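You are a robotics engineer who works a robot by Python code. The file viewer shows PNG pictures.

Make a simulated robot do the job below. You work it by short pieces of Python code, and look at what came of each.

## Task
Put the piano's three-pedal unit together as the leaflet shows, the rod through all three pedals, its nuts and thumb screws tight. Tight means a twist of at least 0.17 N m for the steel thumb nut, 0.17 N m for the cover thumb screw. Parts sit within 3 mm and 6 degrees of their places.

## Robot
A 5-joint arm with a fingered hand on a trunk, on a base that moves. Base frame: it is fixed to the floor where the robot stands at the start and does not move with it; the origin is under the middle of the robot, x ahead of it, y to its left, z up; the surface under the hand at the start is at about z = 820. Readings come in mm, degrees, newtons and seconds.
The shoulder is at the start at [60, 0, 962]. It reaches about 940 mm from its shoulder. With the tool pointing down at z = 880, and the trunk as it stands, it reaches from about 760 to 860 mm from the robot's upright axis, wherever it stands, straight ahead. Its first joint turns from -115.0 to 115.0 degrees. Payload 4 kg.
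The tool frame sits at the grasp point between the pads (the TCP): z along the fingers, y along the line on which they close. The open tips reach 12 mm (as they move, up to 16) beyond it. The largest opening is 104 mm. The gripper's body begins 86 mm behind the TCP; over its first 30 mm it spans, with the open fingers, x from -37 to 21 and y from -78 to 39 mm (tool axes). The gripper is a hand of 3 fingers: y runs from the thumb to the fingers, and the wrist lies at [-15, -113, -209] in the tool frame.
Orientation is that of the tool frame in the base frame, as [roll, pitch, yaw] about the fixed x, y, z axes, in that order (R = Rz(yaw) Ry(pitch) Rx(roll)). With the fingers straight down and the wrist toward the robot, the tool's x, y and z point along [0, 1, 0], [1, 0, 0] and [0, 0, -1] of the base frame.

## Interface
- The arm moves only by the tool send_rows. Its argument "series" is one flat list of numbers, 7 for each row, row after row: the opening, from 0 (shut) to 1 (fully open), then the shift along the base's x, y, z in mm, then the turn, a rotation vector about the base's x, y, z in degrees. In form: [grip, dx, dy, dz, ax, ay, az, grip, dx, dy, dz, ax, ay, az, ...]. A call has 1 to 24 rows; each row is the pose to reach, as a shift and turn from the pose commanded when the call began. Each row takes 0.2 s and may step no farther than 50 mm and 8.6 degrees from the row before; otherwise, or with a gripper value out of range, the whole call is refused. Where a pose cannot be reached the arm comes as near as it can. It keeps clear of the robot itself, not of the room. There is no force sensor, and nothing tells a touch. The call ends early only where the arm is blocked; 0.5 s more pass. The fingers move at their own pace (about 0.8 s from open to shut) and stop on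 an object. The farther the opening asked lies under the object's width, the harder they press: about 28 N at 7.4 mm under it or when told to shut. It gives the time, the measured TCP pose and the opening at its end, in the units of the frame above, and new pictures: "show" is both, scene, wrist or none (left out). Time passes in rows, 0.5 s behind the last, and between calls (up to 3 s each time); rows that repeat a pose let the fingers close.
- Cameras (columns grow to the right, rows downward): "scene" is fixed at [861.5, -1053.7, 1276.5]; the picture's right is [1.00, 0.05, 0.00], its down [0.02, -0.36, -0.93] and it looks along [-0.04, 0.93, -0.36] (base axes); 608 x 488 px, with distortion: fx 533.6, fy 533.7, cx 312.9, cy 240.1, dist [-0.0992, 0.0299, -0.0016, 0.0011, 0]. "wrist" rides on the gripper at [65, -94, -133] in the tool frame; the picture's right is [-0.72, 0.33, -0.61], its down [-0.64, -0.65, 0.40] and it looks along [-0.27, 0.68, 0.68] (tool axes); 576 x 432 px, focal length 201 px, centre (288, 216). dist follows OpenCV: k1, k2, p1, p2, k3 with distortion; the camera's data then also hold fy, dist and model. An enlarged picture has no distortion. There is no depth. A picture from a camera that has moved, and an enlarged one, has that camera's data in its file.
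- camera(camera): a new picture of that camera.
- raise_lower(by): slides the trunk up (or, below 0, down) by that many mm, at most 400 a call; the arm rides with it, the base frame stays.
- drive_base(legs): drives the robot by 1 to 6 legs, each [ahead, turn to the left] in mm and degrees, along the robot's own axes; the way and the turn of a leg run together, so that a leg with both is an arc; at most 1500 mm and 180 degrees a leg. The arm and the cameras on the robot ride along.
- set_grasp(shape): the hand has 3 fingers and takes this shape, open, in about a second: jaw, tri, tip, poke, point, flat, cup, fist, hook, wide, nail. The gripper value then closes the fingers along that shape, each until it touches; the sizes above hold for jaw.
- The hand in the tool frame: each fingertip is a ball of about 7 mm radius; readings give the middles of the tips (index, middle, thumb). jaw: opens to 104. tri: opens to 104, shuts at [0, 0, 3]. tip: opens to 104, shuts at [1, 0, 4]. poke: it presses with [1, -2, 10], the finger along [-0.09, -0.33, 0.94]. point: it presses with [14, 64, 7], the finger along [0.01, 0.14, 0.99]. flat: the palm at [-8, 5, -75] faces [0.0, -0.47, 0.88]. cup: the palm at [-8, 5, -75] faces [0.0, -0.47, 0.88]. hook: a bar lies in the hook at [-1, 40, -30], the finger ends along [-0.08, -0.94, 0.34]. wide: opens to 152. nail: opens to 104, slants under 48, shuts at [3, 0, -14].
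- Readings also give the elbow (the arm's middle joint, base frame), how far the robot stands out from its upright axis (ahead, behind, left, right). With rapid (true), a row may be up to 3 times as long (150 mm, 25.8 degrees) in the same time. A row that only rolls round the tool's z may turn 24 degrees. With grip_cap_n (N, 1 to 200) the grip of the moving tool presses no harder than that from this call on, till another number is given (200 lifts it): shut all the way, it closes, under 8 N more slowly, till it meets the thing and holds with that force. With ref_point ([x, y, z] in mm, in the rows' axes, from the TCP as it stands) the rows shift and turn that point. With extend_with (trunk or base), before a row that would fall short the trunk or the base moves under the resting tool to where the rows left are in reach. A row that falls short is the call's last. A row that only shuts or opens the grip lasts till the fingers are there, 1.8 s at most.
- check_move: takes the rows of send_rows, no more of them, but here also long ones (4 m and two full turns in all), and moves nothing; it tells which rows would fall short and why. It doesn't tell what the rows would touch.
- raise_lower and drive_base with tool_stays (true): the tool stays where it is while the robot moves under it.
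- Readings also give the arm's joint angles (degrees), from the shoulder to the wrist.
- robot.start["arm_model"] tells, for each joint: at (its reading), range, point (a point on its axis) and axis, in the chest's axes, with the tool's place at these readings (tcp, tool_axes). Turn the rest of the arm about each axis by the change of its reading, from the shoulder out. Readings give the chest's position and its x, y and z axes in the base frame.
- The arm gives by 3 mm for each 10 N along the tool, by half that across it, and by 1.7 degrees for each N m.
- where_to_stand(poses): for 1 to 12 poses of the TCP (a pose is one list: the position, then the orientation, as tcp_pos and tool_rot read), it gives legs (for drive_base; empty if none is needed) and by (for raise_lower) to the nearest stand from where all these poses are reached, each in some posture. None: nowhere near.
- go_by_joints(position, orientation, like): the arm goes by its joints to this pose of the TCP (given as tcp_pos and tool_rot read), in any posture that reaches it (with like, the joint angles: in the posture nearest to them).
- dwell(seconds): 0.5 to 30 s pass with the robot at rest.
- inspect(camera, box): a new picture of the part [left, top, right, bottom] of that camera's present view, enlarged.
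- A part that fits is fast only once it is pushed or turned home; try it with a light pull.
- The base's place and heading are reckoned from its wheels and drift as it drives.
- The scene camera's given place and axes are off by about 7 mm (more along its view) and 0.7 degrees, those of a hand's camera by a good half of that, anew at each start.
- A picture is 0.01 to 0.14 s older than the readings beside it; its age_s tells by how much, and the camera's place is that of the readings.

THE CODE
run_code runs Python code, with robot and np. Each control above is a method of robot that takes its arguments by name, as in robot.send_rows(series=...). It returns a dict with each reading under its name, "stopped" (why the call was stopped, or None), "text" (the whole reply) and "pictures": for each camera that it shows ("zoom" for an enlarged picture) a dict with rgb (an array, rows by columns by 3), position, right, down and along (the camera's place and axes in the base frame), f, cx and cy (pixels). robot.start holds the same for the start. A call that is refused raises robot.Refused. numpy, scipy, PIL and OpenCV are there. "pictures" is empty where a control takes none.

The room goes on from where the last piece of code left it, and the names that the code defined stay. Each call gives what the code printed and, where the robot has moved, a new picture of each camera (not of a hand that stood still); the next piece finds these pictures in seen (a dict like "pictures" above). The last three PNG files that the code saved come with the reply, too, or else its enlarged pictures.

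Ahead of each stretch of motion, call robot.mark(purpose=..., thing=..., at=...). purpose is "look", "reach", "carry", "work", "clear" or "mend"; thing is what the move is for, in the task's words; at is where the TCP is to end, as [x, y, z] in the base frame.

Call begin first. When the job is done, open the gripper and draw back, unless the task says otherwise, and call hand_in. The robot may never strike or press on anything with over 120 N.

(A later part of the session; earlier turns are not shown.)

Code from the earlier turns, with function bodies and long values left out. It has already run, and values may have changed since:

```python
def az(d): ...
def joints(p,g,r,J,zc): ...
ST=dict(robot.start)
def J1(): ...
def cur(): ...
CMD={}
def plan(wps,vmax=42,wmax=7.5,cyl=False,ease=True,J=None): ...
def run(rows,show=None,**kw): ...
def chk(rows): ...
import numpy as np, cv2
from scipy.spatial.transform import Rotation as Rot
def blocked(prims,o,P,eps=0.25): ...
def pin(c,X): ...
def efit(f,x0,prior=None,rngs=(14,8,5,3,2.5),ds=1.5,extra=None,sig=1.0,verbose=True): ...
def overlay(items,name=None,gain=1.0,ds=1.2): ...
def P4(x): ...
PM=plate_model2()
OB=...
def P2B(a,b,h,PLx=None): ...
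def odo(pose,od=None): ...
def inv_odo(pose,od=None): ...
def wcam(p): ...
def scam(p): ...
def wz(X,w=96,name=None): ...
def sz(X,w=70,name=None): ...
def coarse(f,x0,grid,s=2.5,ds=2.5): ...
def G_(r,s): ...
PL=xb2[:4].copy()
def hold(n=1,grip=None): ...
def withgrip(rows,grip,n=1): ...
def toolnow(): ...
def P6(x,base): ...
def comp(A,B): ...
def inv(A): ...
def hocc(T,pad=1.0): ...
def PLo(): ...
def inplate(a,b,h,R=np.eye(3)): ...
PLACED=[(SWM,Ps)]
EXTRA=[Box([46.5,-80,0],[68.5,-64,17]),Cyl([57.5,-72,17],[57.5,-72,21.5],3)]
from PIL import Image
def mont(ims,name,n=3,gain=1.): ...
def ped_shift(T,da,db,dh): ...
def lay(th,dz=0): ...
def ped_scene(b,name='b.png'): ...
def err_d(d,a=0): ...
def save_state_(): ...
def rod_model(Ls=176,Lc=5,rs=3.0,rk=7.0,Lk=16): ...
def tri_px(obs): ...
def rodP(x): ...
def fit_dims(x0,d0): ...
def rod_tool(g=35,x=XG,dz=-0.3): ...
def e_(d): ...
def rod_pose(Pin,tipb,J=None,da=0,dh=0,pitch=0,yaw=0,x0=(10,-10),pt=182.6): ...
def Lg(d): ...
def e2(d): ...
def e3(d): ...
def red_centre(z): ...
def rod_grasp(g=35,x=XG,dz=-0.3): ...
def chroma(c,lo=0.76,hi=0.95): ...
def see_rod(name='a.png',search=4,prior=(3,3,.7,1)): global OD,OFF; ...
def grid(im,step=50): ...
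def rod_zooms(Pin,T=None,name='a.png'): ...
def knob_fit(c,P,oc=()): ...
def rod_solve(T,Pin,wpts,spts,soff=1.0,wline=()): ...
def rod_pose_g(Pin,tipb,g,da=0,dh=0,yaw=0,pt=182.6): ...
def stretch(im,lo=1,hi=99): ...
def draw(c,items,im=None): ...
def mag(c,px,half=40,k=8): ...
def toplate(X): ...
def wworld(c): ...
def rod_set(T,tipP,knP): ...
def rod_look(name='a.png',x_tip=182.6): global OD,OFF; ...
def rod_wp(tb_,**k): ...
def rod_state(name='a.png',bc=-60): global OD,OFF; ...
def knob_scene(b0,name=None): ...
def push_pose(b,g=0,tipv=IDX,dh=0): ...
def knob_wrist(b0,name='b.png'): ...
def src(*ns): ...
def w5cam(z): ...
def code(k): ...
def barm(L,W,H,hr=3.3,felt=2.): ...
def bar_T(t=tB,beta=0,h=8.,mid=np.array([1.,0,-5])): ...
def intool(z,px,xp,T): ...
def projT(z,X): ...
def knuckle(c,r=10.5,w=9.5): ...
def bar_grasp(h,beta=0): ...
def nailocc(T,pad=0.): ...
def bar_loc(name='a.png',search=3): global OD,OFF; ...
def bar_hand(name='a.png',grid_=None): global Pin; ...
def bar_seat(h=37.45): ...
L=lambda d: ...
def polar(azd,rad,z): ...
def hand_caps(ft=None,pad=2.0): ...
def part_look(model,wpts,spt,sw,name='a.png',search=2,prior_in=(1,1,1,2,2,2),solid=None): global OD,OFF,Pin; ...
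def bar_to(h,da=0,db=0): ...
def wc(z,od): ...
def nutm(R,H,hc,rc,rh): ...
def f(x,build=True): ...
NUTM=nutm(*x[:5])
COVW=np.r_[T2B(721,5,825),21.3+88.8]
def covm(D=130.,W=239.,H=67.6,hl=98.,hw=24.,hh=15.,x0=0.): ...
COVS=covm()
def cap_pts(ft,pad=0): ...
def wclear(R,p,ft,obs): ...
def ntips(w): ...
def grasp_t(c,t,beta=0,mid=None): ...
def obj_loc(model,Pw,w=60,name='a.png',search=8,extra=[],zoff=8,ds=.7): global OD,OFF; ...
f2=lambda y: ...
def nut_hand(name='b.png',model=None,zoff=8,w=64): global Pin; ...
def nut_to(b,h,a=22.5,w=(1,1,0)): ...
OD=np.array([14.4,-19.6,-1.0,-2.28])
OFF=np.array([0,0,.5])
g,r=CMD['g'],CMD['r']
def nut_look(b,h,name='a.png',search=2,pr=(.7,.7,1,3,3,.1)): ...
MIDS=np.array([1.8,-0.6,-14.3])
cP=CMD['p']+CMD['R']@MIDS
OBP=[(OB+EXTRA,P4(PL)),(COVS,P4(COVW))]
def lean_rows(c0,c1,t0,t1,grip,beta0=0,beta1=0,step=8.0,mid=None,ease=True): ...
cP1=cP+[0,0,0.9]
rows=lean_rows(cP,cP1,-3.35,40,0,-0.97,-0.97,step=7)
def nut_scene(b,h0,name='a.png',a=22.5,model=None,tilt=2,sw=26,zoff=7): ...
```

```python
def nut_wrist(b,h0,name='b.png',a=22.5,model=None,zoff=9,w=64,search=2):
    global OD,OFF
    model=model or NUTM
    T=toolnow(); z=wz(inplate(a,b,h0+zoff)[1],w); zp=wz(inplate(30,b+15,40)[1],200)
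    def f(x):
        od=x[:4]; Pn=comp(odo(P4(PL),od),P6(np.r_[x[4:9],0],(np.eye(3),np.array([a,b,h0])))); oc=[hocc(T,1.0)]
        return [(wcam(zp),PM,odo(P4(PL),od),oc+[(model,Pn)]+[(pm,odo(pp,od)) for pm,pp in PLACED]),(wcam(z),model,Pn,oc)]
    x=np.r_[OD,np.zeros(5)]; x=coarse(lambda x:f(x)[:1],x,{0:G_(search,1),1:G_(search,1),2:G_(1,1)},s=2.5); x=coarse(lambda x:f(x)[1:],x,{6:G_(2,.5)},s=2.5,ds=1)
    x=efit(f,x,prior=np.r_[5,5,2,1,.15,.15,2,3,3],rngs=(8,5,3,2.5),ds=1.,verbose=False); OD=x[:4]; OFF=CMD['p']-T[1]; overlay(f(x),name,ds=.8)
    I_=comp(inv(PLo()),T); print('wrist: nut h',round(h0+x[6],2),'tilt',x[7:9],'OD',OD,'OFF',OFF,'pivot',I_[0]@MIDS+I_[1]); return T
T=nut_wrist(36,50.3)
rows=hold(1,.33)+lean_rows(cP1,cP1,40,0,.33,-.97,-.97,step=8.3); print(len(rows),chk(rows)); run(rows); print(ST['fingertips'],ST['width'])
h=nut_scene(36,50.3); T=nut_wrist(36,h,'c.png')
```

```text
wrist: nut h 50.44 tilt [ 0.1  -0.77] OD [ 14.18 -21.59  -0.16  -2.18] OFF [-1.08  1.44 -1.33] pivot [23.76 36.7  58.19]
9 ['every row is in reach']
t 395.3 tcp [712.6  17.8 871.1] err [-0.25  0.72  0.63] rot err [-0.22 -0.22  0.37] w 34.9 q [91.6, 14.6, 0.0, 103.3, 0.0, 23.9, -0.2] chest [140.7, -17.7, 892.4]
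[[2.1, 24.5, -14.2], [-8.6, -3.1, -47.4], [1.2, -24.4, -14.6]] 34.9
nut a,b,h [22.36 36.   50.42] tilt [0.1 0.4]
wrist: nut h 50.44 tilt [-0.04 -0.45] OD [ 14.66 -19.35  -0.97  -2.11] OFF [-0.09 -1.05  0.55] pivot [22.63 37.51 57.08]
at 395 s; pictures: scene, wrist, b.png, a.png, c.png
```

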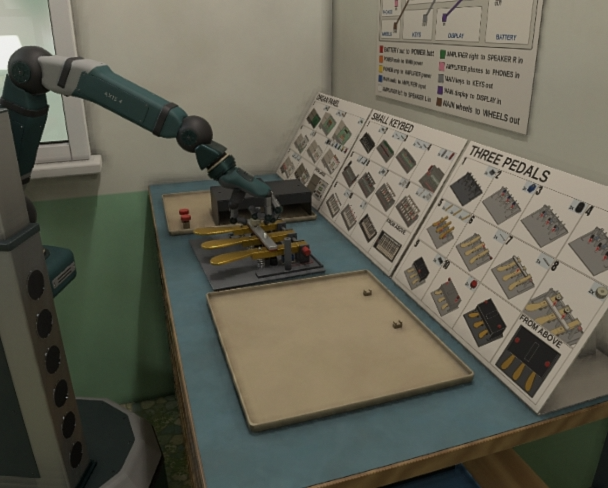

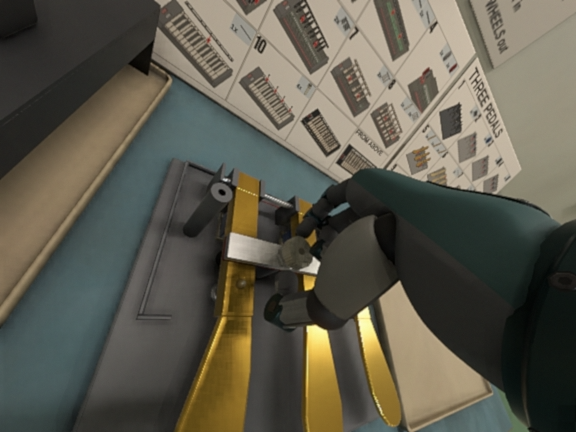

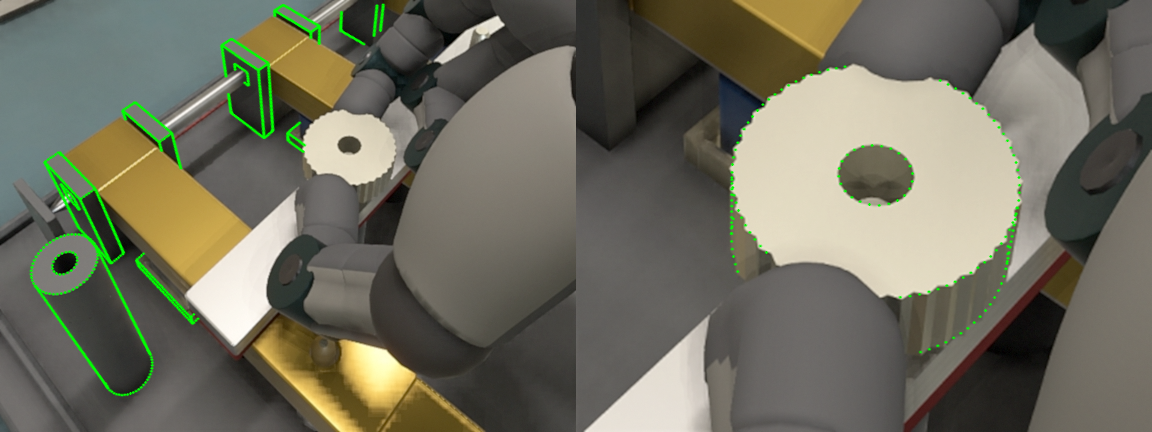

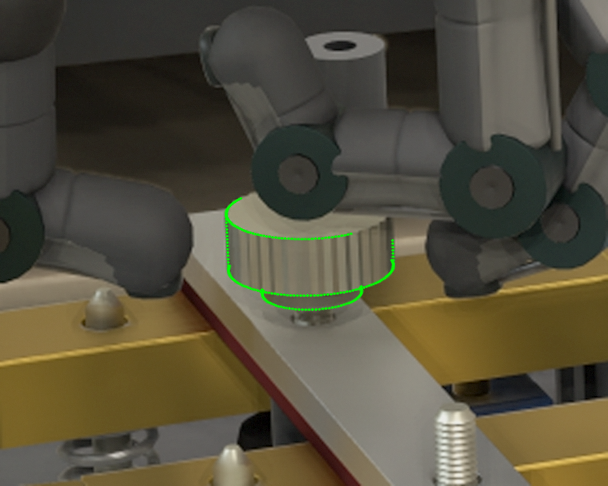

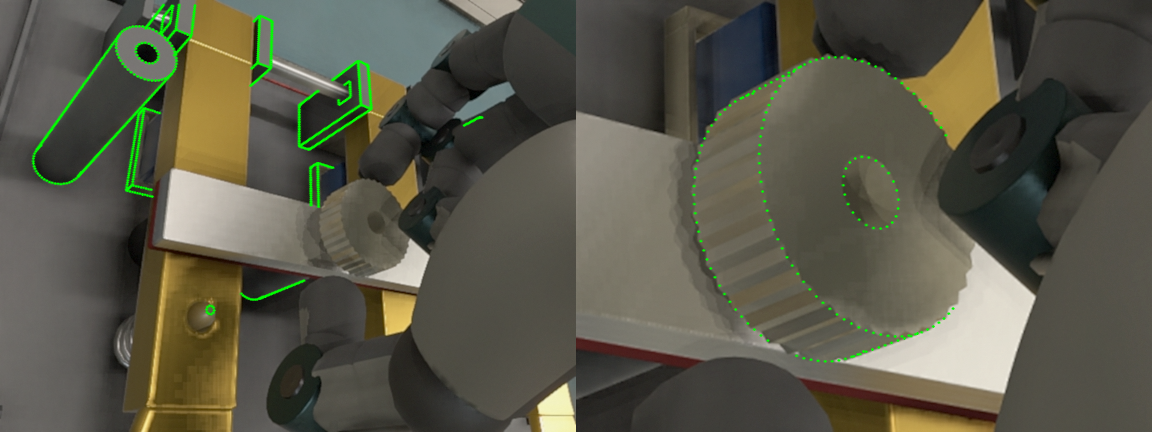

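```python
def spin_rows(cn,ncyc,rho=16.8,grip=.25,dz=0.,t=0.,beta=-.97,W=41.6,mid=np.array([1.7,0.,-14.3]),half=60,dth=20,Rout=20.6):
    """index and thumb in turn roll along the rim, clockwise from above; cn: point on the axis at the tips' height (command frame)"""
    p0,g_,r_,R0=grasp_t(cn,t,beta,mid); ey=R0[:,1].copy(); ey[2]=0; ey/=np.linalg.norm(ey); er=np.array([ey[1],-ey[0],0])
    def hc(th,rr,s): a=np.radians(th); return s*np.array([rr*np.sin(a),rr*np.cos(a)-W/2])
    arc=list(np.arange(-half,half+1,dth)); P=[hc(5,rho+.8,1)]
    for k in range(2*ncyc+1):
        s=1 if k%2==0 else -1
        ths=[a for a in arc if (k>0 or a>10) and (k<2*ncyc or a<=0)]
        P+=[hc(a,rho,s) for a in ths]
        if k<2*ncyc: P+=[hc(half+12,Rout,s),s*np.array([Rout+1.5,0]),hc(-half-12,Rout,-s)]
    P.append(np.array([0,0.])); out=[]
    for k,q in enumerate(P):
        p,g_,r_,R=grasp_t(cn+er*q[0]+ey*q[1]+[0,0,dz*k/(len(P)-1)],t,beta,mid); out.append((grip,p,R,g_,r_))
    return out
cn=cP1+PLo()[0]@np.array([0,-1.0,0.6])
rows=spin_rows(cn,1); print(len(rows),chk(rows),min(wclear(q[2],q[1]-OFF,ntips(27),OBP) for q in rows))
run(rows); print(ST['fingertips'],ST['width'])
h=nut_scene(36,50.); T=nut_wrist(36,h,'c.png')
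```

```text
22 ['every row is in reach'] (3.9, 6)
t 400.0 tcp [712.8  17.8 871.6] err [0.16 1.51 0.54] rot err [-0.1  -0.02  0.13] w 25.4 q [91.6, 14.6, 0.0, 103.1, 0.0, 24.2, -0.1] chest [140.8, -17.7, 892.4]
[[1.5, 19.7, -12.8], [-8.6, -3.1, -47.4], [2.0, -21.1, -14.7]] 25.4
nut a,b,h [22.39 36.   50.27] tilt [0.06 0.35]
wrist: nut h 50.49 tilt [ 0.31 -0.22] OD [ 14.78 -20.05  -0.64  -2.37] OFF [-0.6  -1.24  0.07] pivot [21.99 37.58 57.83]
at 400 s; pictures: scene, wrist, a.png, c.png
```

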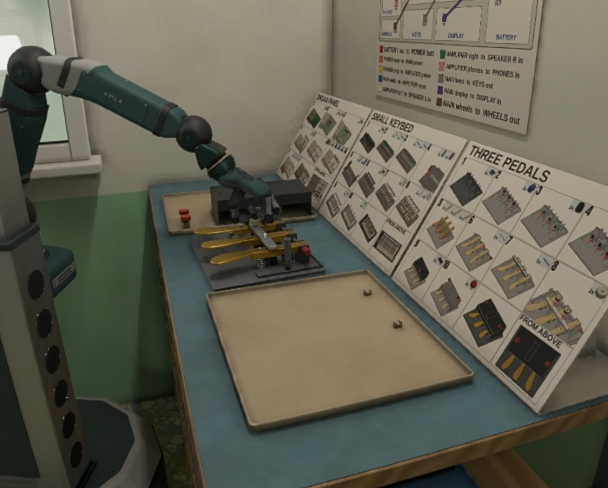

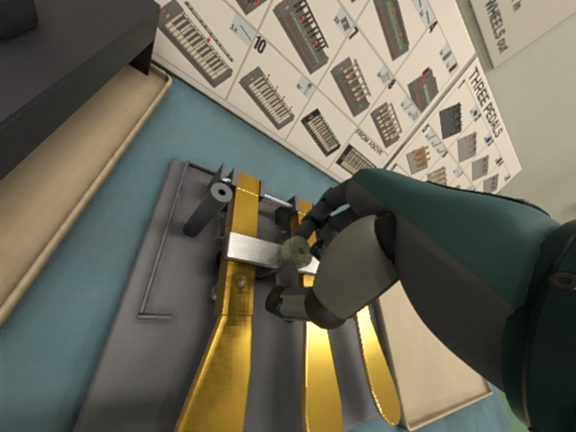

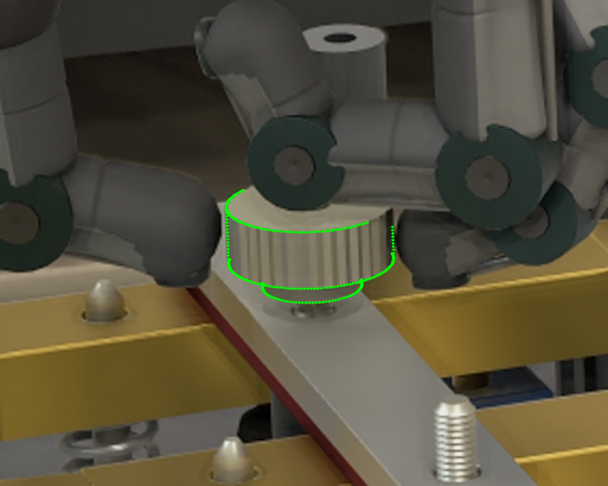

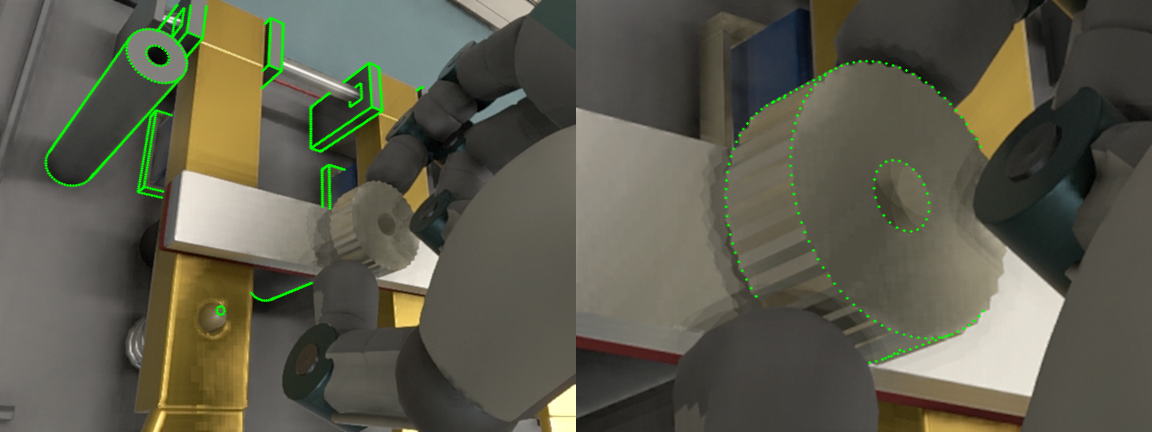

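```python
NL=[]
def nut_h(b,h0,name='a.png',a=22.5,model=None,hc_=53.,sw=20):
    model=model or NUTM
    T=toolnow(); Ps=comp(P4(PL),(np.eye(3),np.array([a,b,h0]))); z=sz(P2B(a,b,hc_),sw); c=scam(z); hc=(hand_caps(None,.8),inv_odo(T))
    f=lambda x:[(c,model,P6(np.r_[x[0],0,x[1],0,0,0],Ps),[hc])]
    x=coarse(f,np.zeros(2),{1:G_(2.5,.5)},s=2,ds=.7); x=efit(f,x,prior=np.array([.5,3]),rngs=(8,5,3),ds=.3,verbose=False); print('nut a,h',np.round([a+x[0],h0+x[1]],2))
    NL.append(z['rgb'])
    if name: overlay(f(x),name,ds=.5)
    return h0+x[1]
h=nut_h(36,50.3,None)
cS_=cP1+PLo()[0]@np.array([0.3,-1.0,1.3])
rows=lean_rows(cn,cS_,0,-40,.31,-.97,-.97,step=8.3); print(len(rows),chk(rows)); run(rows); print(ST['fingertips'],ST['width'])
h=nut_h(36,50.3,None); T=nut_wrist(36,h,'c.png'); mont(NL[-2:],'a.png')
```

```text
nut a,h [22.41 50.29]
8 ['every row is in reach']
t 402.1 tcp [720.2  10.5 876.3] err [0.19 0.15 0.02] rot err [-0.05 -0.27  0.22] w 31.6 q [88.7, 10.3, 0.0, 115.0, 0.0, 1.4, -53.7] chest [140.6, -17.7, 892.4]
[[2.6, 22.7, -13.1], [-8.6, -3.1, -47.4], [2.0, -24.1, -14.7]] 31.6
nut a,h [22.52 50.31]
wrist: nut h 50.53 tilt [0.02 0.17] OD [ 13.09 -19.72  -1.63  -2.41] OFF [-0.05 -0.76  0.66] pivot [23.37 36.08 58.92]
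at 402 s; pictures: scene, wrist, c.png, a.png
```

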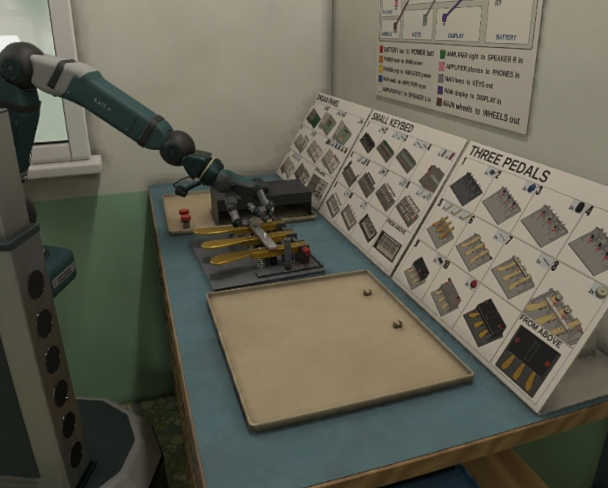

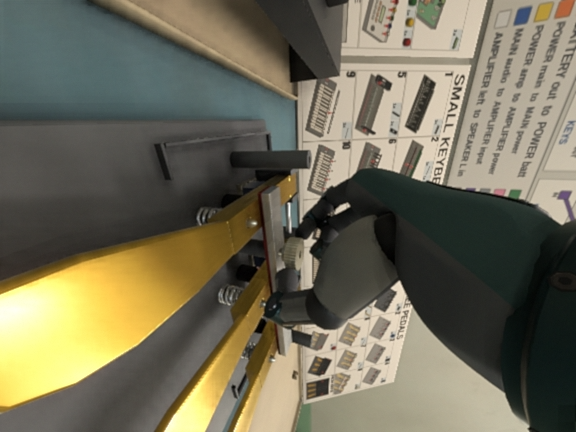

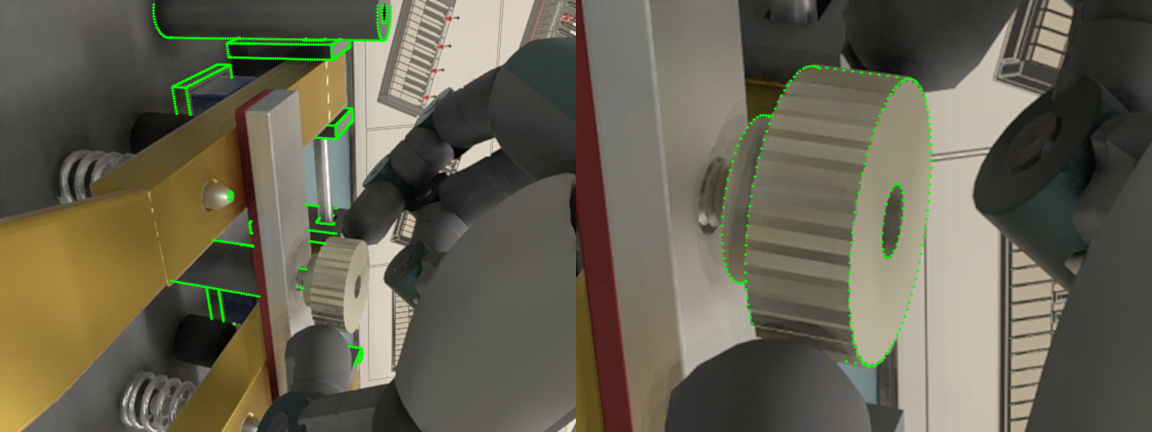

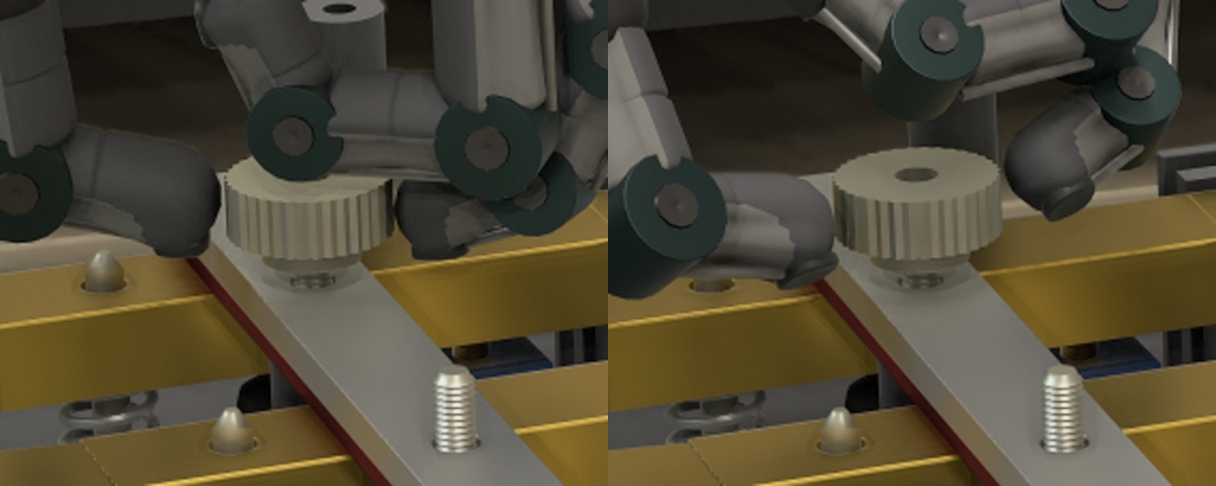

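```python
cS2=cS_+PLo()[0]@np.array([-0.4,0.3,-1.8])
rows=hold(1,0)+lean_rows(cS_,cS2,-40,-5,0,-.97,-.97,step=8.0); run(rows); print(ST['fingertips'],ST['width'])
h=nut_h(36,50.3,None); T=nut_wrist(36,h,'c.png'); mont(NL[-2:],'a.png')
```

```text
t 404.9 tcp [714.4  15.7 871.3] err [1.11 0.45 1.11] rot err [ 0.11 -0.12  0.06] w 15.7 q [91.2, 14.8, 0.0, 102.9, 0.0, 23.9, -8.0] chest [140.5, -17.8, 892.4]
[[3.1, 14.9, -13.2], [-9.1, -2.7, -58.6], [1.8, -17.0, -15.0]] 15.7
nut a,h [22.52 50.21]
wrist: nut h 50.5 tilt [ 0.42 -0.75] OD [ 13.98 -19.34  -1.08  -2.32] OFF [-0.36 -0.97 -0.23] pivot [22.63 36.39 57.48]
at 405 s; pictures: scene, wrist, c.png, a.png
```

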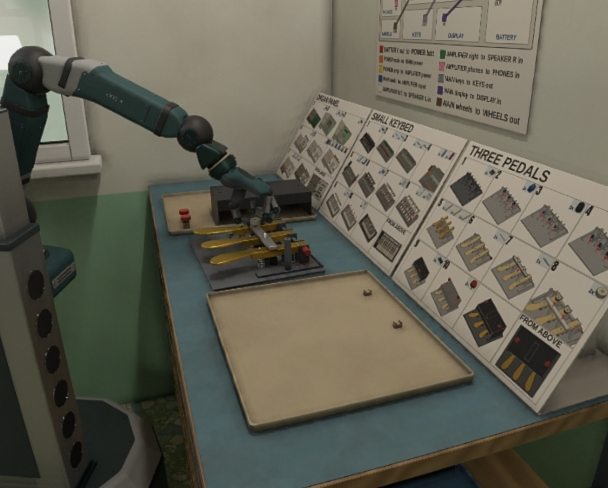

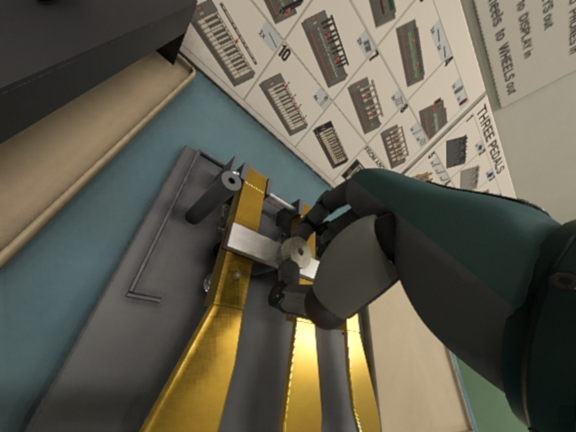

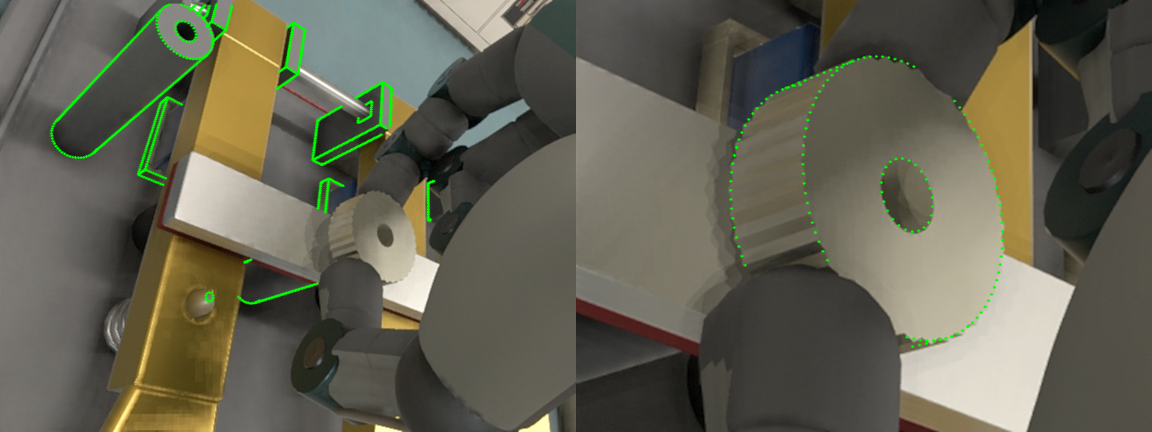

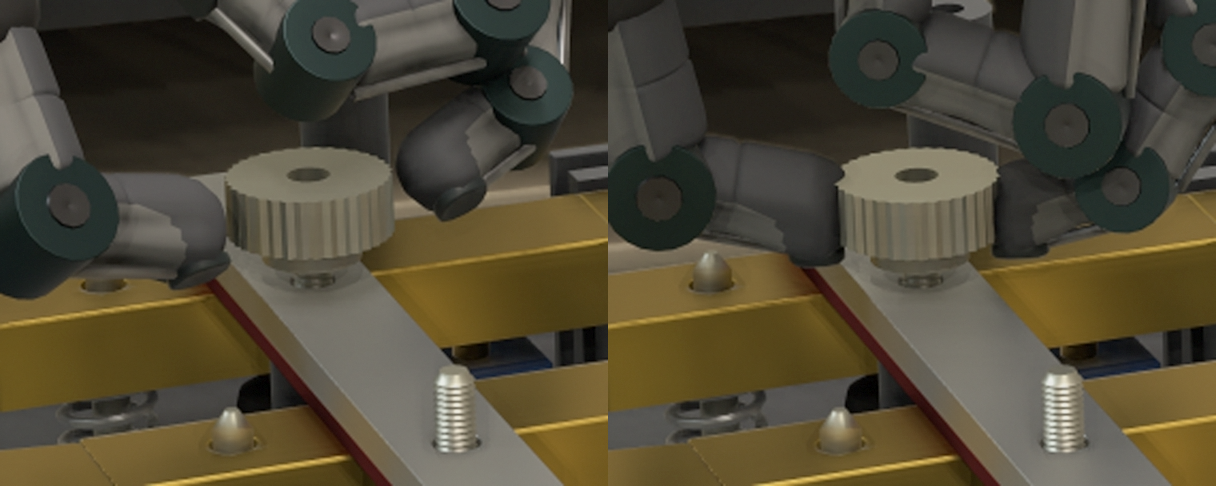

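```python
cn=cS2+[0,0,1.0]
rows=hold(1,.25)+spin_rows(cn,1,rho=14.6,t=-5,W=41.0,mid=np.array([1.8,-.6,-14.3]),Rout=19.6); print(len(rows),chk(rows),min(wclear(q[2],q[1]-OFF,ntips(27),OBP) for q in rows))
run(rows); print(ST['fingertips'],ST['width'])
h=nut_h(36,50.,None); T=nut_wrist(36,h,'c.png'); mont(NL[-2:],'a.png')
```

```text
23 ['every row is in reach'] (3.6, 6)
t 410.5 tcp [713.8  14.5 870.8] err [ 0.51 -0.75 -0.39] rot err [-0.1  -0.03 -0.06] w 25.7 q [91.2, 14.9, 0.0, 102.8, 0.0, 24.0, -8.2] chest [140.8, -17.7, 892.4]
[[1.9, 19.6, -12.8], [-9.3, -4.8, -46.3], [2.4, -21.0, -15.7]] 25.7
nut a,h [22.56 49.58]
wrist: nut h 49.67 tilt [ 0.23 -0.26] OD [ 15.   -19.55  -0.63  -2.22] OFF [-0.64 -0.37  1.39] pivot [22.18 36.27 56.42]
at 411 s; pictures: scene, wrist, c.png, a.png
```

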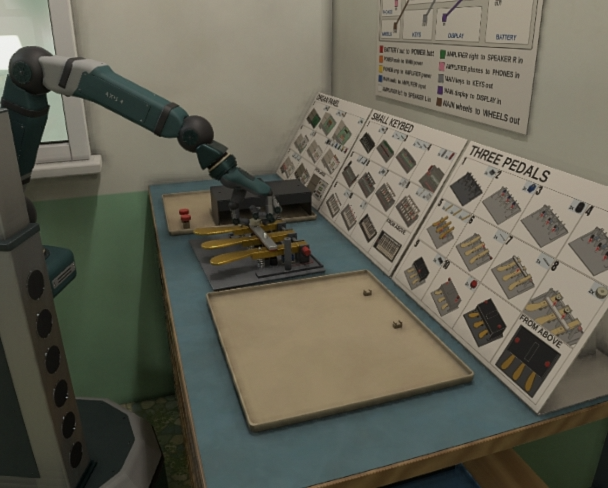

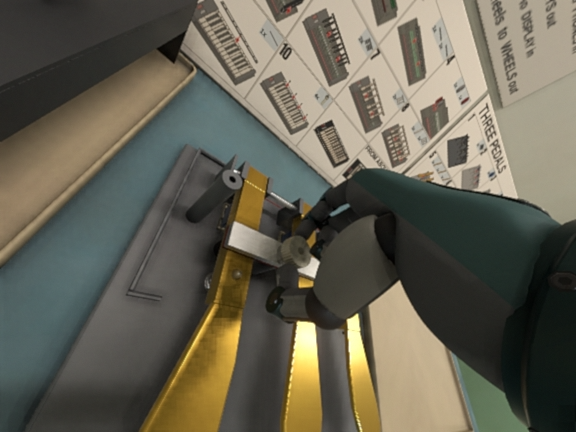

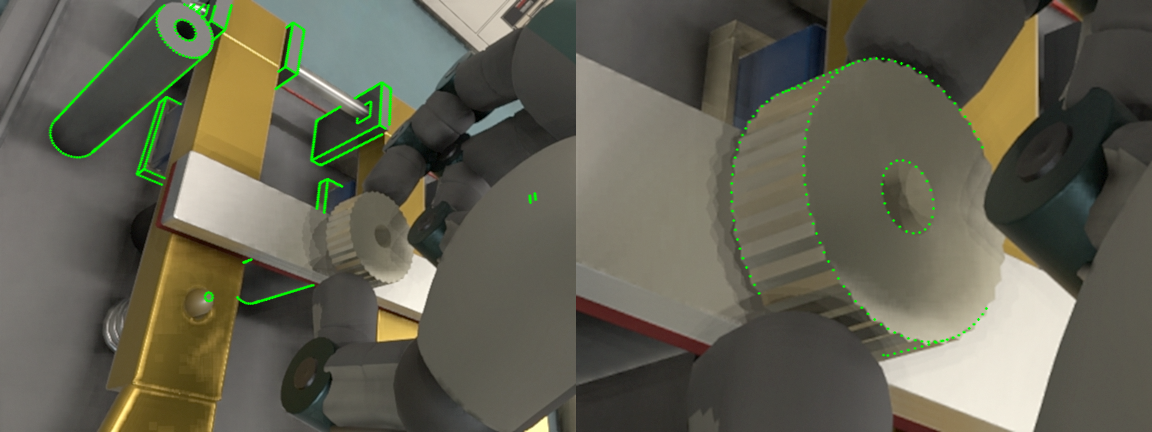

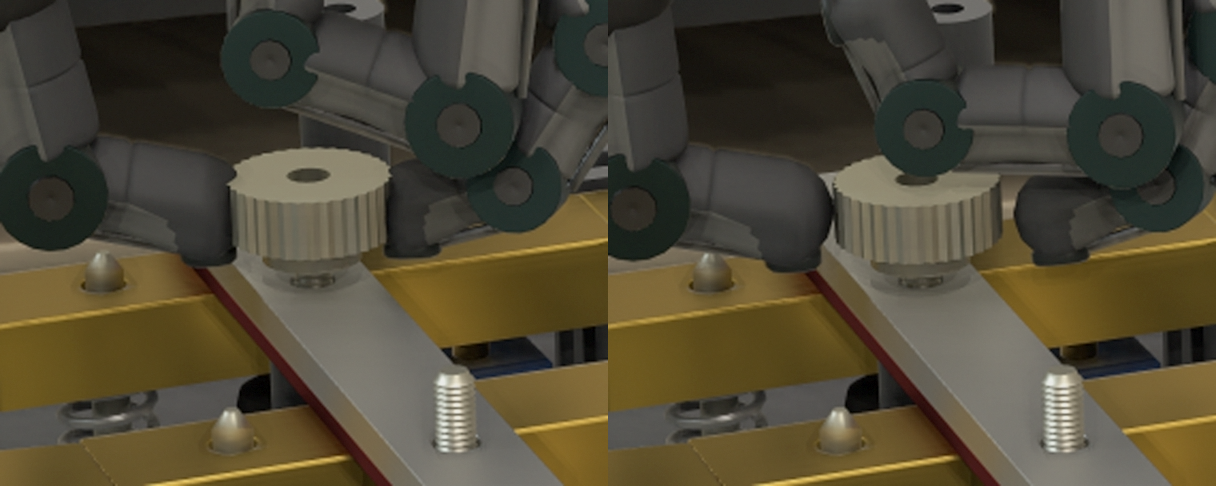

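```python
ey=CMD['R'][:,1]*[1,1,0]; cn=cn-0.6*ey
MIDH=np.array([1.8,-.6,-14.3])
rows=spin_rows(cn,3,rho=14.2,t=-5,W=41.0,mid=MIDH,Rout=19.4,dz=-0.3); print(len(rows))
run(rows); print(ST['fingertips'],ST['width']); cn=cn+[0,0,-.3]
h=nut_h(36,47.8,None); T=nut_wrist(36,h,'c.png'); mont(NL[-2:],'a.png')
```

```text
62
t 424.5 tcp [713.2  14.2 870. ] err [ 0.51 -1.02 -0.89] rot err [ 0.1  -0.02  0.16] w 24.9 q [91.3, 14.8, 0.0, 103.0, 0.0, 24.0, -8.1] chest [140.4, -17.7, 891.9]
[[2.8, 19.8, -13.3], [-9.3, -4.8, -46.3], [2.1, -20.9, -15.2]] 24.9
nut a,h [22.42 47.97]
wrist: nut h 47.94 tilt [ 0.37 -0.53] OD [ 14.24 -18.86  -1.11  -2.23] OFF [-0.27 -0.91  1.69] pivot [21.89 36.18 56.29]
at 425 s; pictures: scene, wrist, c.png, a.png
```

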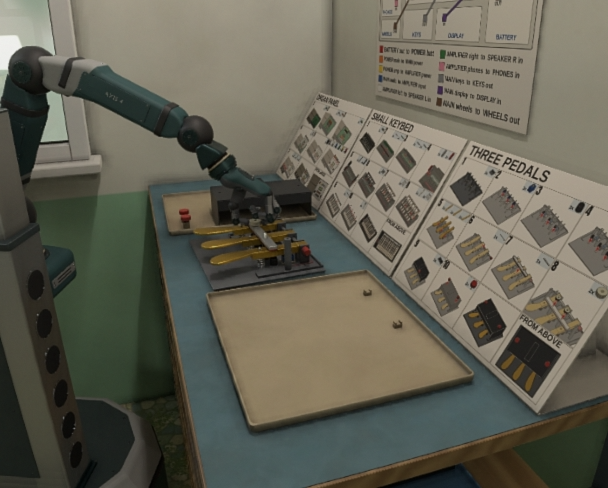

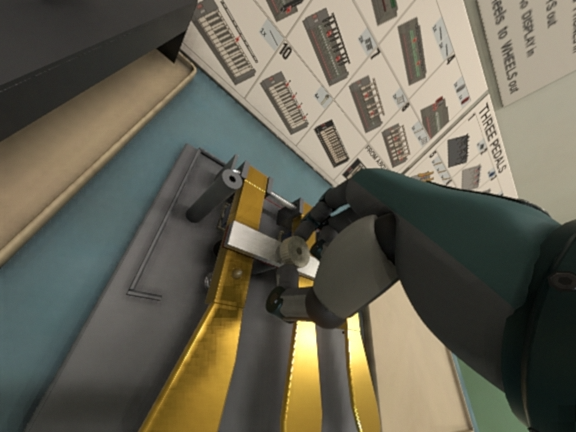

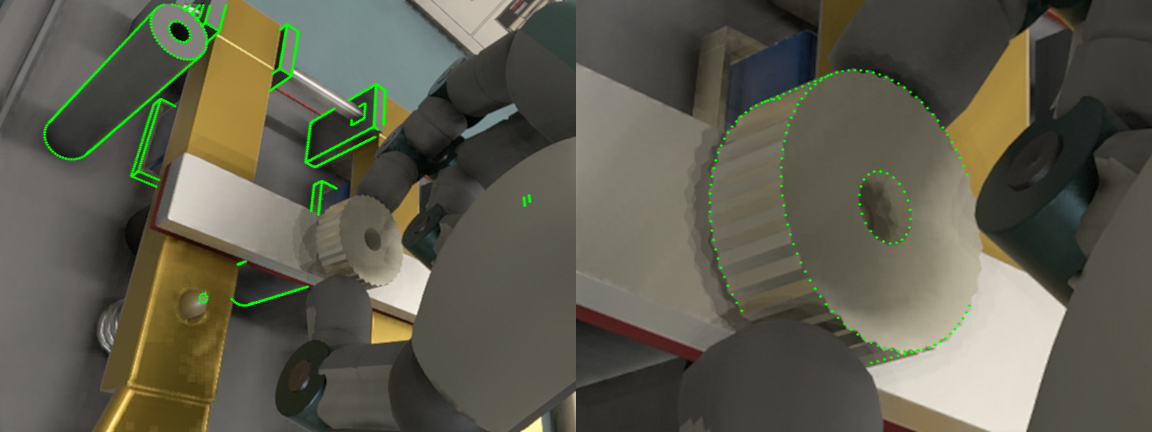

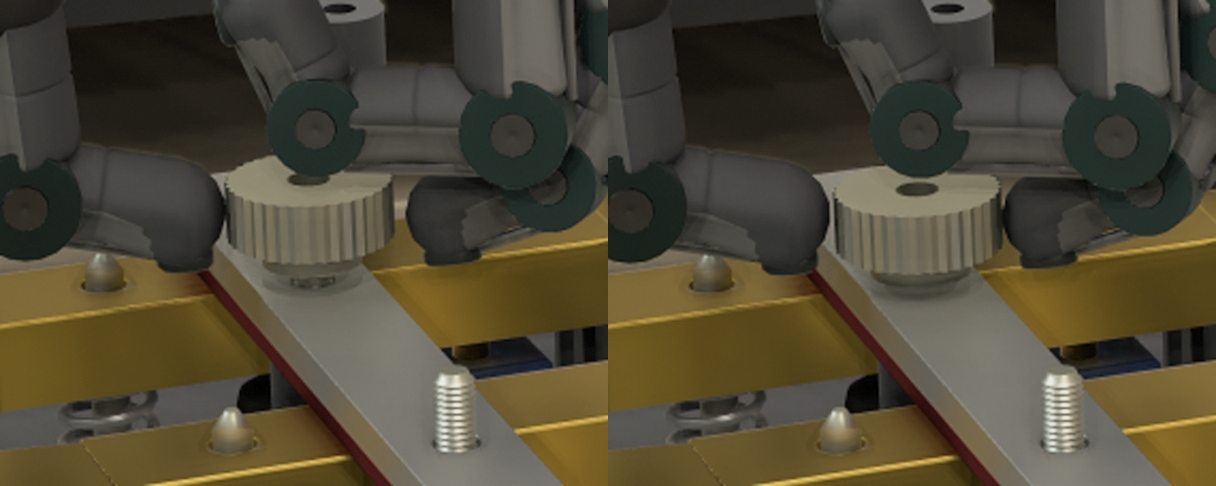

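```python
def spin_rows(cn,ncyc,rho=14.5,grip=.25,dz=0.,t=0.,beta=-.97,W=41.,mid=np.array([1.8,-.6,-14.3]),half=78,dth=26,Rout=19.6):
    """index and thumb in turn roll along the rim, clockwise from above; cn: point on the axis at the tips' height (command frame)"""
    p0,g_,r_,R0=grasp_t(cn,t,beta,mid); ey=R0[:,1].copy(); ey[2]=0; ey/=np.linalg.norm(ey); er=np.array([ey[1],-ey[0],0])
    def hc(th,rr,s): a=np.radians(th); return s*np.array([rr*np.sin(a),rr*np.cos(a)-W/2])
    arc=list(np.arange(-half,half+1,dth)); P=[hc(3,rho+.6,1)]
    for k in range(2*ncyc+1):
        s=1 if k%2==0 else -1
        ths=[a for a in arc if (k>0 or a>10) and (k<2*ncyc or a<=0)]
        P+=[hc(a,rho,s) for a in ths]
        if k<2*ncyc: P+=[hc(half+6,Rout+.6,s),s*np.array([Rout+1.5,0]),hc(-half-6,Rout+.6,-s)]
    P.append(np.array([0,0.])); out=[]
    for k,q in enumerate(P):
        p,g_,r_,R=grasp_t(cn+er*q[0]+ey*q[1]+[0,0,dz*k/(len(P)-1)],t,beta,mid); out.append((grip,p,R,g_,r_))
    return out
rows=spin_rows(cn,2,t=-5); print(len(rows),min(wclear(q[2],q[1]-OFF,ntips(27),OBP) for q in rows))
run(rows); print(ST['fingertips'],ST['width'])
h=nut_h(36,46.5,None); T=nut_wrist(36,h,'c.png'); mont(NL[-2:],'a.png')
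```

```text
42 (2.5, 6)
t 434.0 tcp [713.3  14.7 871.2] err [ 0.61 -0.52  0.31] rot err [ 0.1   0.08 -0.15] w 26.6 q [91.3, 14.8, 0.0, 102.8, 0.0, 24.2, -8.0] chest [140.4, -17.7, 891.9]
[[2.2, 20.9, -12.3], [-9.3, -4.8, -46.3], [2.1, -21.9, -16.3]] 26.6
nut a,h [22.44 46.59]
wrist: nut h 46.72 tilt [ 0.05 -0.36] OD [ 15.06 -19.61  -1.14  -2.18] OFF [-0.63  0.03  0.71] pivot [21.58 36.16 57.31]
at 434 s; pictures: scene, wrist, c.png, a.png
```

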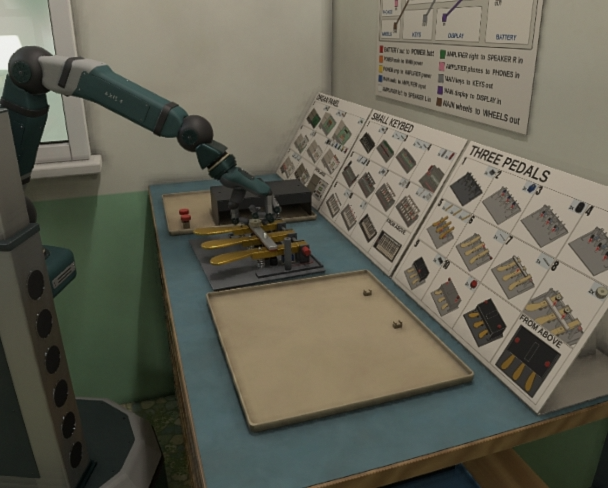

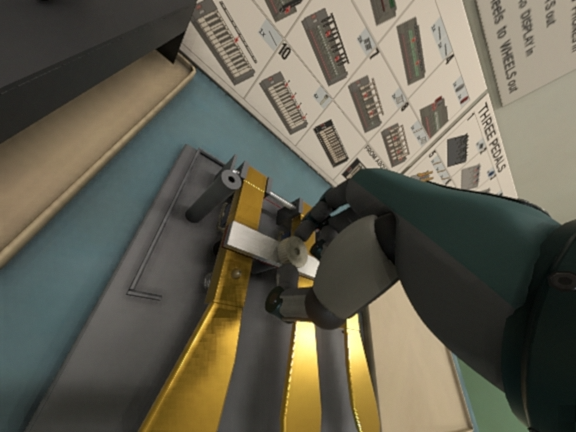

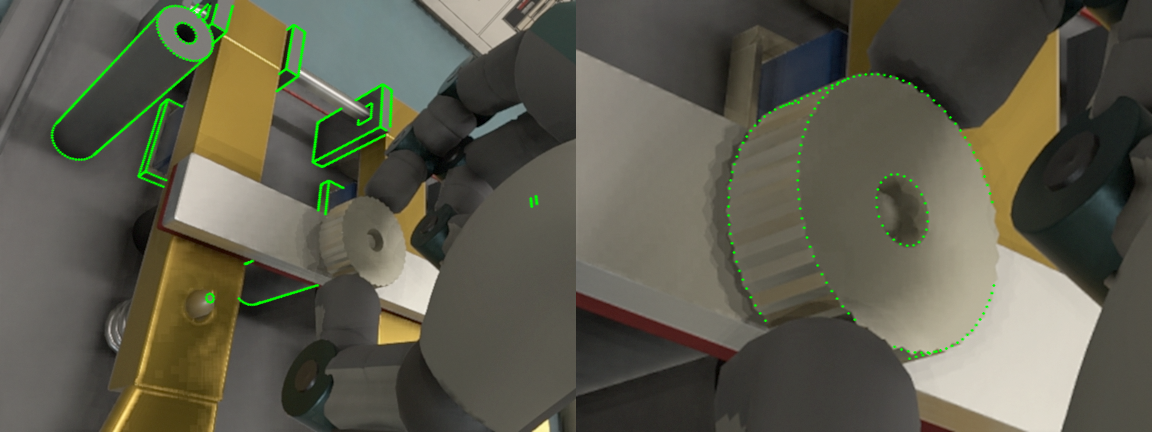

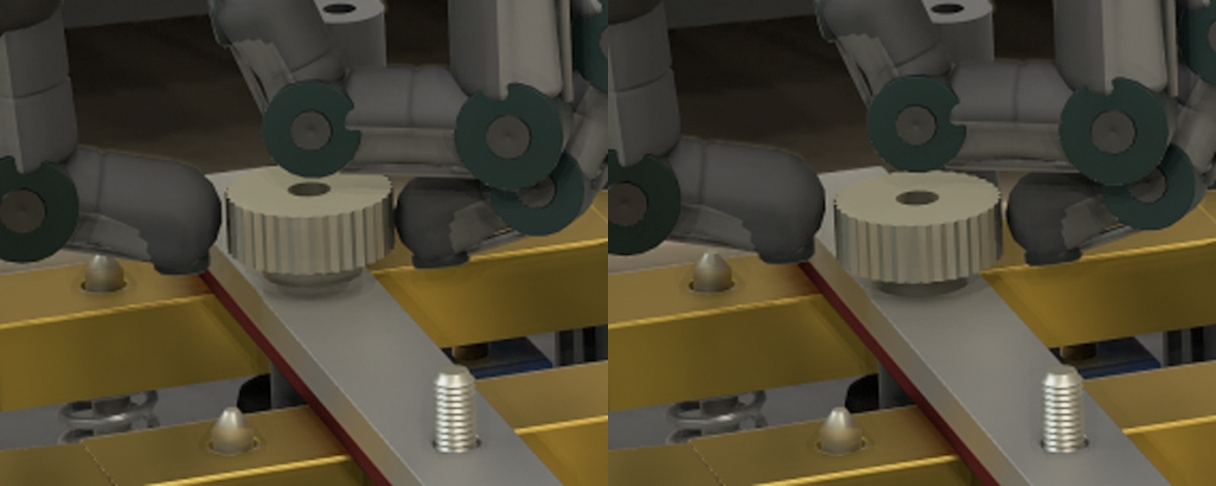

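```python
from scipy.ndimage import map_coordinates as mcoord
def knurl(b,h,a=22.5,R=12.1,hs=(6.5,8.5,10.5),N=None,cam='scene',span=45,show=False,hc_=53.,sw=20):
    T=toolnow()
    if cam=='scene': z=sz(P2B(a,b,hc_),sw); c=scam(z); Pp=P4(PL); Th=inv_odo(T)
    else: z=wz(inplate(a,b,h+hs[1])[1],56); c=wcam(z); Pp=PLo(); Th=T
    I_=inv(Pp); o=I_[0]@c['o']+I_[1]; a0=az(o-[a,b,0]); ps=a0+np.arange(-span,span,.25); im=c['rgb'].astype(float).mean(2); S=np.zeros(len(ps)); W=np.zeros(len(ps))
    for hh in hs:
        X=np.c_[a+R*np.cos(np.radians(ps)),b+R*np.sin(np.radians(ps)),np.full(len(ps),h+hh)]@Pp[0].T+Pp[1]; px=pin(c,X)
        ok=~blocked(hand_caps(None,.7),Th[0].T@(c['o']-Th[1]),(X-Th[1])@Th[0]); S+=ok*mcoord(im,[px[:,1],px[:,0]],order=1); W+=ok
    ok=W>0; s=np.where(ok,S/np.maximum(W,1),0); from scipy.ndimage import gaussian_filter1d as gf
    s=(s-gf(s,20)/np.maximum(gf(ok*1.,20),1e-3))*ok; w=np.hanning(len(ps))
    if N is None: return [(n,round(abs((s*w*np.exp(-1j*n*np.radians(ps))).sum())/w.sum(),2)) for n in range(28,50,2)]
    A=(s*w*np.exp(-1j*N*np.radians(ps))).sum()/w.sum()
    if show: NL.append(z['rgb'])
    return round(float((np.degrees(np.angle(A))/N)%(360/N)),2),round(abs(A),2),round(ok.mean(),2)   # grows with clockwise turning
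print(knurl(36,46.6)); print(knurl(36,46.6,cam='wrist'))
Image.fromarray(wz(inplate(22.5,36,58)[1],50)['rgb']).save('a.png')
```

```text
[(28, np.float64(1.41)), (30, np.float64(2.78)), (32, np.float64(3.37)), (34, np.float64(2.64)), (36, np.float64(1.88)), (38, np.float64(2.63)), (40, np.float64(2.81)), (42, np.float64(1.92)), (44, np.float64(0.79)), (46, np.float64(0.15)), (48, np.float64(0.05))]
[(28, np.float64(1.76)), (30, np.float64(2.17)), (32, np.float64(2.2)), (34, np.float64(1.96)), (36, np.float64(1.64)), (38, np.float64(1.53)), (40, np.float64(1.55)), (42, np.float64(1.37)), (44, np.float64(0.93)), (46, np.float64(0.51)), (48, np.float64(0.29))]
at 434 s; pictures: a.png
```

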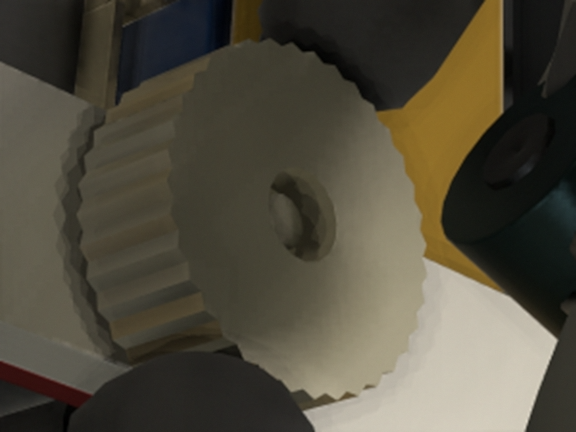

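```python
def teeth(b,h,a=22.5,R=12.26,H=12.89,N=None,model=None,w=52,show=False,depth=.6):
    """angle of the toothed outline of the top face (wrist camera); grows with clockwise turning"""
    model=model or NUTM
    T=toolnow(); z=wz(inplate(a,b,h+H-3)[1],w); c=wcam(z); P0=inplate(a,b,h)
    f=lambda x:[(c,model,(P0[0],P0[1]+c['R'][:,0]*x[0]+c['R'][:,1]*x[1]),[hocc(T,.7)])]
    x=coarse(f,np.zeros(2),{0:G_(2.5,.5),1:G_(2.5,.5)},s=3,ds=1); x=efit(f,x,prior=np.array([3,3]),rngs=(10,6,4),ds=.5,verbose=False); Pp=f(x)[0][2]
    ps=np.arange(0,360,.5); im=cv2.GaussianBlur(c['rgb'].astype(np.float32),(0,0),.8)
    def samp(rr):
        X=np.c_[rr*np.cos(np.radians(ps)),rr*np.sin(np.radians(ps)),np.full(len(ps),H)]@Pp[0].T+Pp[1]; px=pin(c,X)
        return np.stack([mcoord(im[...,i],[px[:,1],px[:,0]],order=1,mode='nearest') for i in range(3)],1),~blocked(hand_caps(None,1.),T[0].T@(c['o']-T[1]),(X-T[1])@T[0])
    from scipy.ndimage import gaussian_filter1d as gf
    Ii,ok=samp(R-1.1); Io=samp(R+.8)[0]; Im=np.mean([samp(R+d)[0] for d in np.arange(-.7,.45,.1)],0)
    D=gf(Ii-Io,10,axis=0,mode='wrap'); n=np.linalg.norm(D,axis=1); s=((Im-gf(Im,12,axis=0,mode='wrap'))*D).sum(1)/(n*n+25)
    o=Pp[0].T@(c['o']-Pp[1]); far=np.cos(np.radians(ps-az(o)))<0.1; wt=gf((ok&far)*np.clip(n/20,0,1),4,mode='wrap')
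    if show: NL.append(z['rgb'])
    if N is None: return [(k,round(float(abs((s*wt*np.exp(-1j*k*np.radians(ps))).sum())/wt.sum()),3)) for k in range(30,43)]
    A=(s*wt*np.exp(-1j*N*np.radians(ps))).sum()/wt.sum()
    return round(float((np.degrees(np.angle(A))/N)%(360/N)),1),round(float(abs(A)),3)
print(teeth(36,46.6,show=True)); print(teeth(36,46.6,N=36)); print(CMD['grip'],cn,ST['clock']); mont(NL[-1:],'a.png')
```

```text
[(30, 0.033), (31, 0.026), (32, 0.016), (33, 0.029), (34, 0.01), (35, 0.052), (36, 0.053), (37, 0.031), (38, 0.016), (39, 0.007), (40, 0.015), (41, 0.003), (42, 0.017)]
(1.7, 0.053)
0.25 [711.71  18.22 884.96] 434.0
at 434 s; pictures: a.png
```

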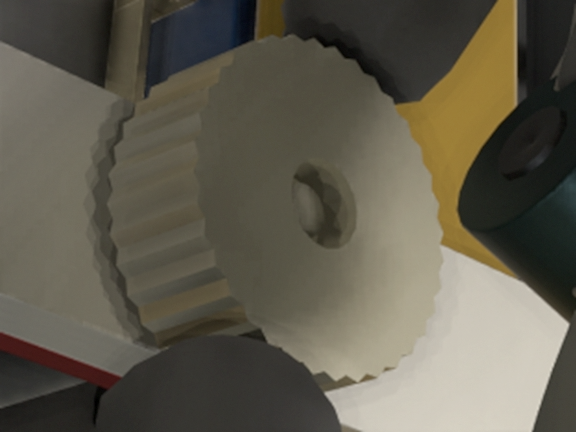

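```python
def kph(b,h,a=22.5,R=12.1,hs=(6.5,8.5,10.5),N=36,hc_=53.,sw=20,offs=(-25,0,25),span=22):
    from scipy.ndimage import gaussian_filter1d as gf
    T=toolnow(); z=sz(P2B(a,b,hc_),sw); c=scam(z); Pp=P4(PL); Th=inv_odo(T); I_=inv(Pp); o=I_[0]@c['o']+I_[1]; a0=az(o-[a,b,0]); im=c['rgb'].astype(float).mean(2); out=[]
    for of in offs:
        ps=a0+of+np.arange(-span,span,.25); S=np.zeros(len(ps)); W=np.zeros(len(ps))
        for hh in hs:
            X=np.c_[a+R*np.cos(np.radians(ps)),b+R*np.sin(np.radians(ps)),np.full(len(ps),h+hh)]@Pp[0].T+Pp[1]; px=pin(c,X)
            ok=~blocked(hand_caps(None,.3),Th[0].T@(c['o']-Th[1]),(X-Th[1])@Th[0]); S+=ok*mcoord(im,[px[:,1],px[:,0]],order=1); W+=ok
        ok=W>0; s=np.where(ok,S/np.maximum(W,1),0); s=(s-gf(s,20)/np.maximum(gf(ok*1.,20),1e-3))*ok; w=np.hanning(len(ps))
        A=(s*w*np.exp(-1j*N*np.radians(ps))).sum()/w.sum(); out.append((round(float((np.degrees(np.angle(A))/N)%(360/N)),1),round(float(abs(A)),1)))
    return out
def tstate(b,h0):
    h=nut_h(b,h0,None); p,R=cur(); print('  knurl',kph(b,h),'tips',ST['fingertips'][0],ST['fingertips'][2],'yaw',round(az(R[:,1])-24.26-OD[3],1)); return h
h=tstate(36,46.6)
cT=cn+PLo()[0]@np.array([0.2,-0.4,-1.7])
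rows=lean_rows(cn,cT,-5,-40,.29,-.97,-.97,step=8.3); rows=withgrip(rows,0,1); run(rows,grip_cap_n=14); h=tstate(36,h)
run(lean_rows(cT,cT,-40,-25,0,-.97,-.97,step=6)); h=tstate(36,h)
T=nut_wrist(36,h,'c.png'); mont(NL[-3:],'a.png')
```

```text
nut a,h [22.43 46.59]
  knurl [(8.9, 4.2), (3.7, 1.8), (3.2, 7.8)] tips [2.2, 20.9, -12.3] [2.1, -21.9, -16.3] yaw -19.5
t 437.1 tcp [720.6   9.7 873.5] err [ 1.34 -0.45  0.02] rot err [-0.05  0.22  0.12] w 18.0 q [88.8, 10.7, 0.0, 115.0, 0.0, 1.4, -53.7] chest [140.6, -17.6, 891.9]
nut a,h [22.56 46.61]
  knurl [(7.6, 8.8), (7.0, 1.7), (1.7, 5.6)] tips [3.4, 15.5, -13.5] [3.3, -17.3, -15.5] yaw 16.8
t 438.6 tcp [717.5  12.4 871.3] err [1.29 0.98 0.23] rot err [-0.16  0.09  0.15] w 16.9 q [89.7, 12.9, 0.0, 107.7, 0.0, 14.9, -37.3] chest [140.7, -17.6, 891.9]
nut a,h [22.5 46.6]
  knurl [(1.3, 7.6), (0.9, 1.2), (5.5, 4.7)] tips [3.5, 14.7, -13.6] [2.2, -16.5, -15.8] yaw 4.7
wrist: nut h 46.68 tilt [-0.01 -0.32] OD [ 15.   -20.18  -0.91  -2.27] OFF [-1.54  0.14  0.83] pivot [22.54 35.87 55.24]
at 439 s; pictures: scene, wrist, c.png, a.png
```

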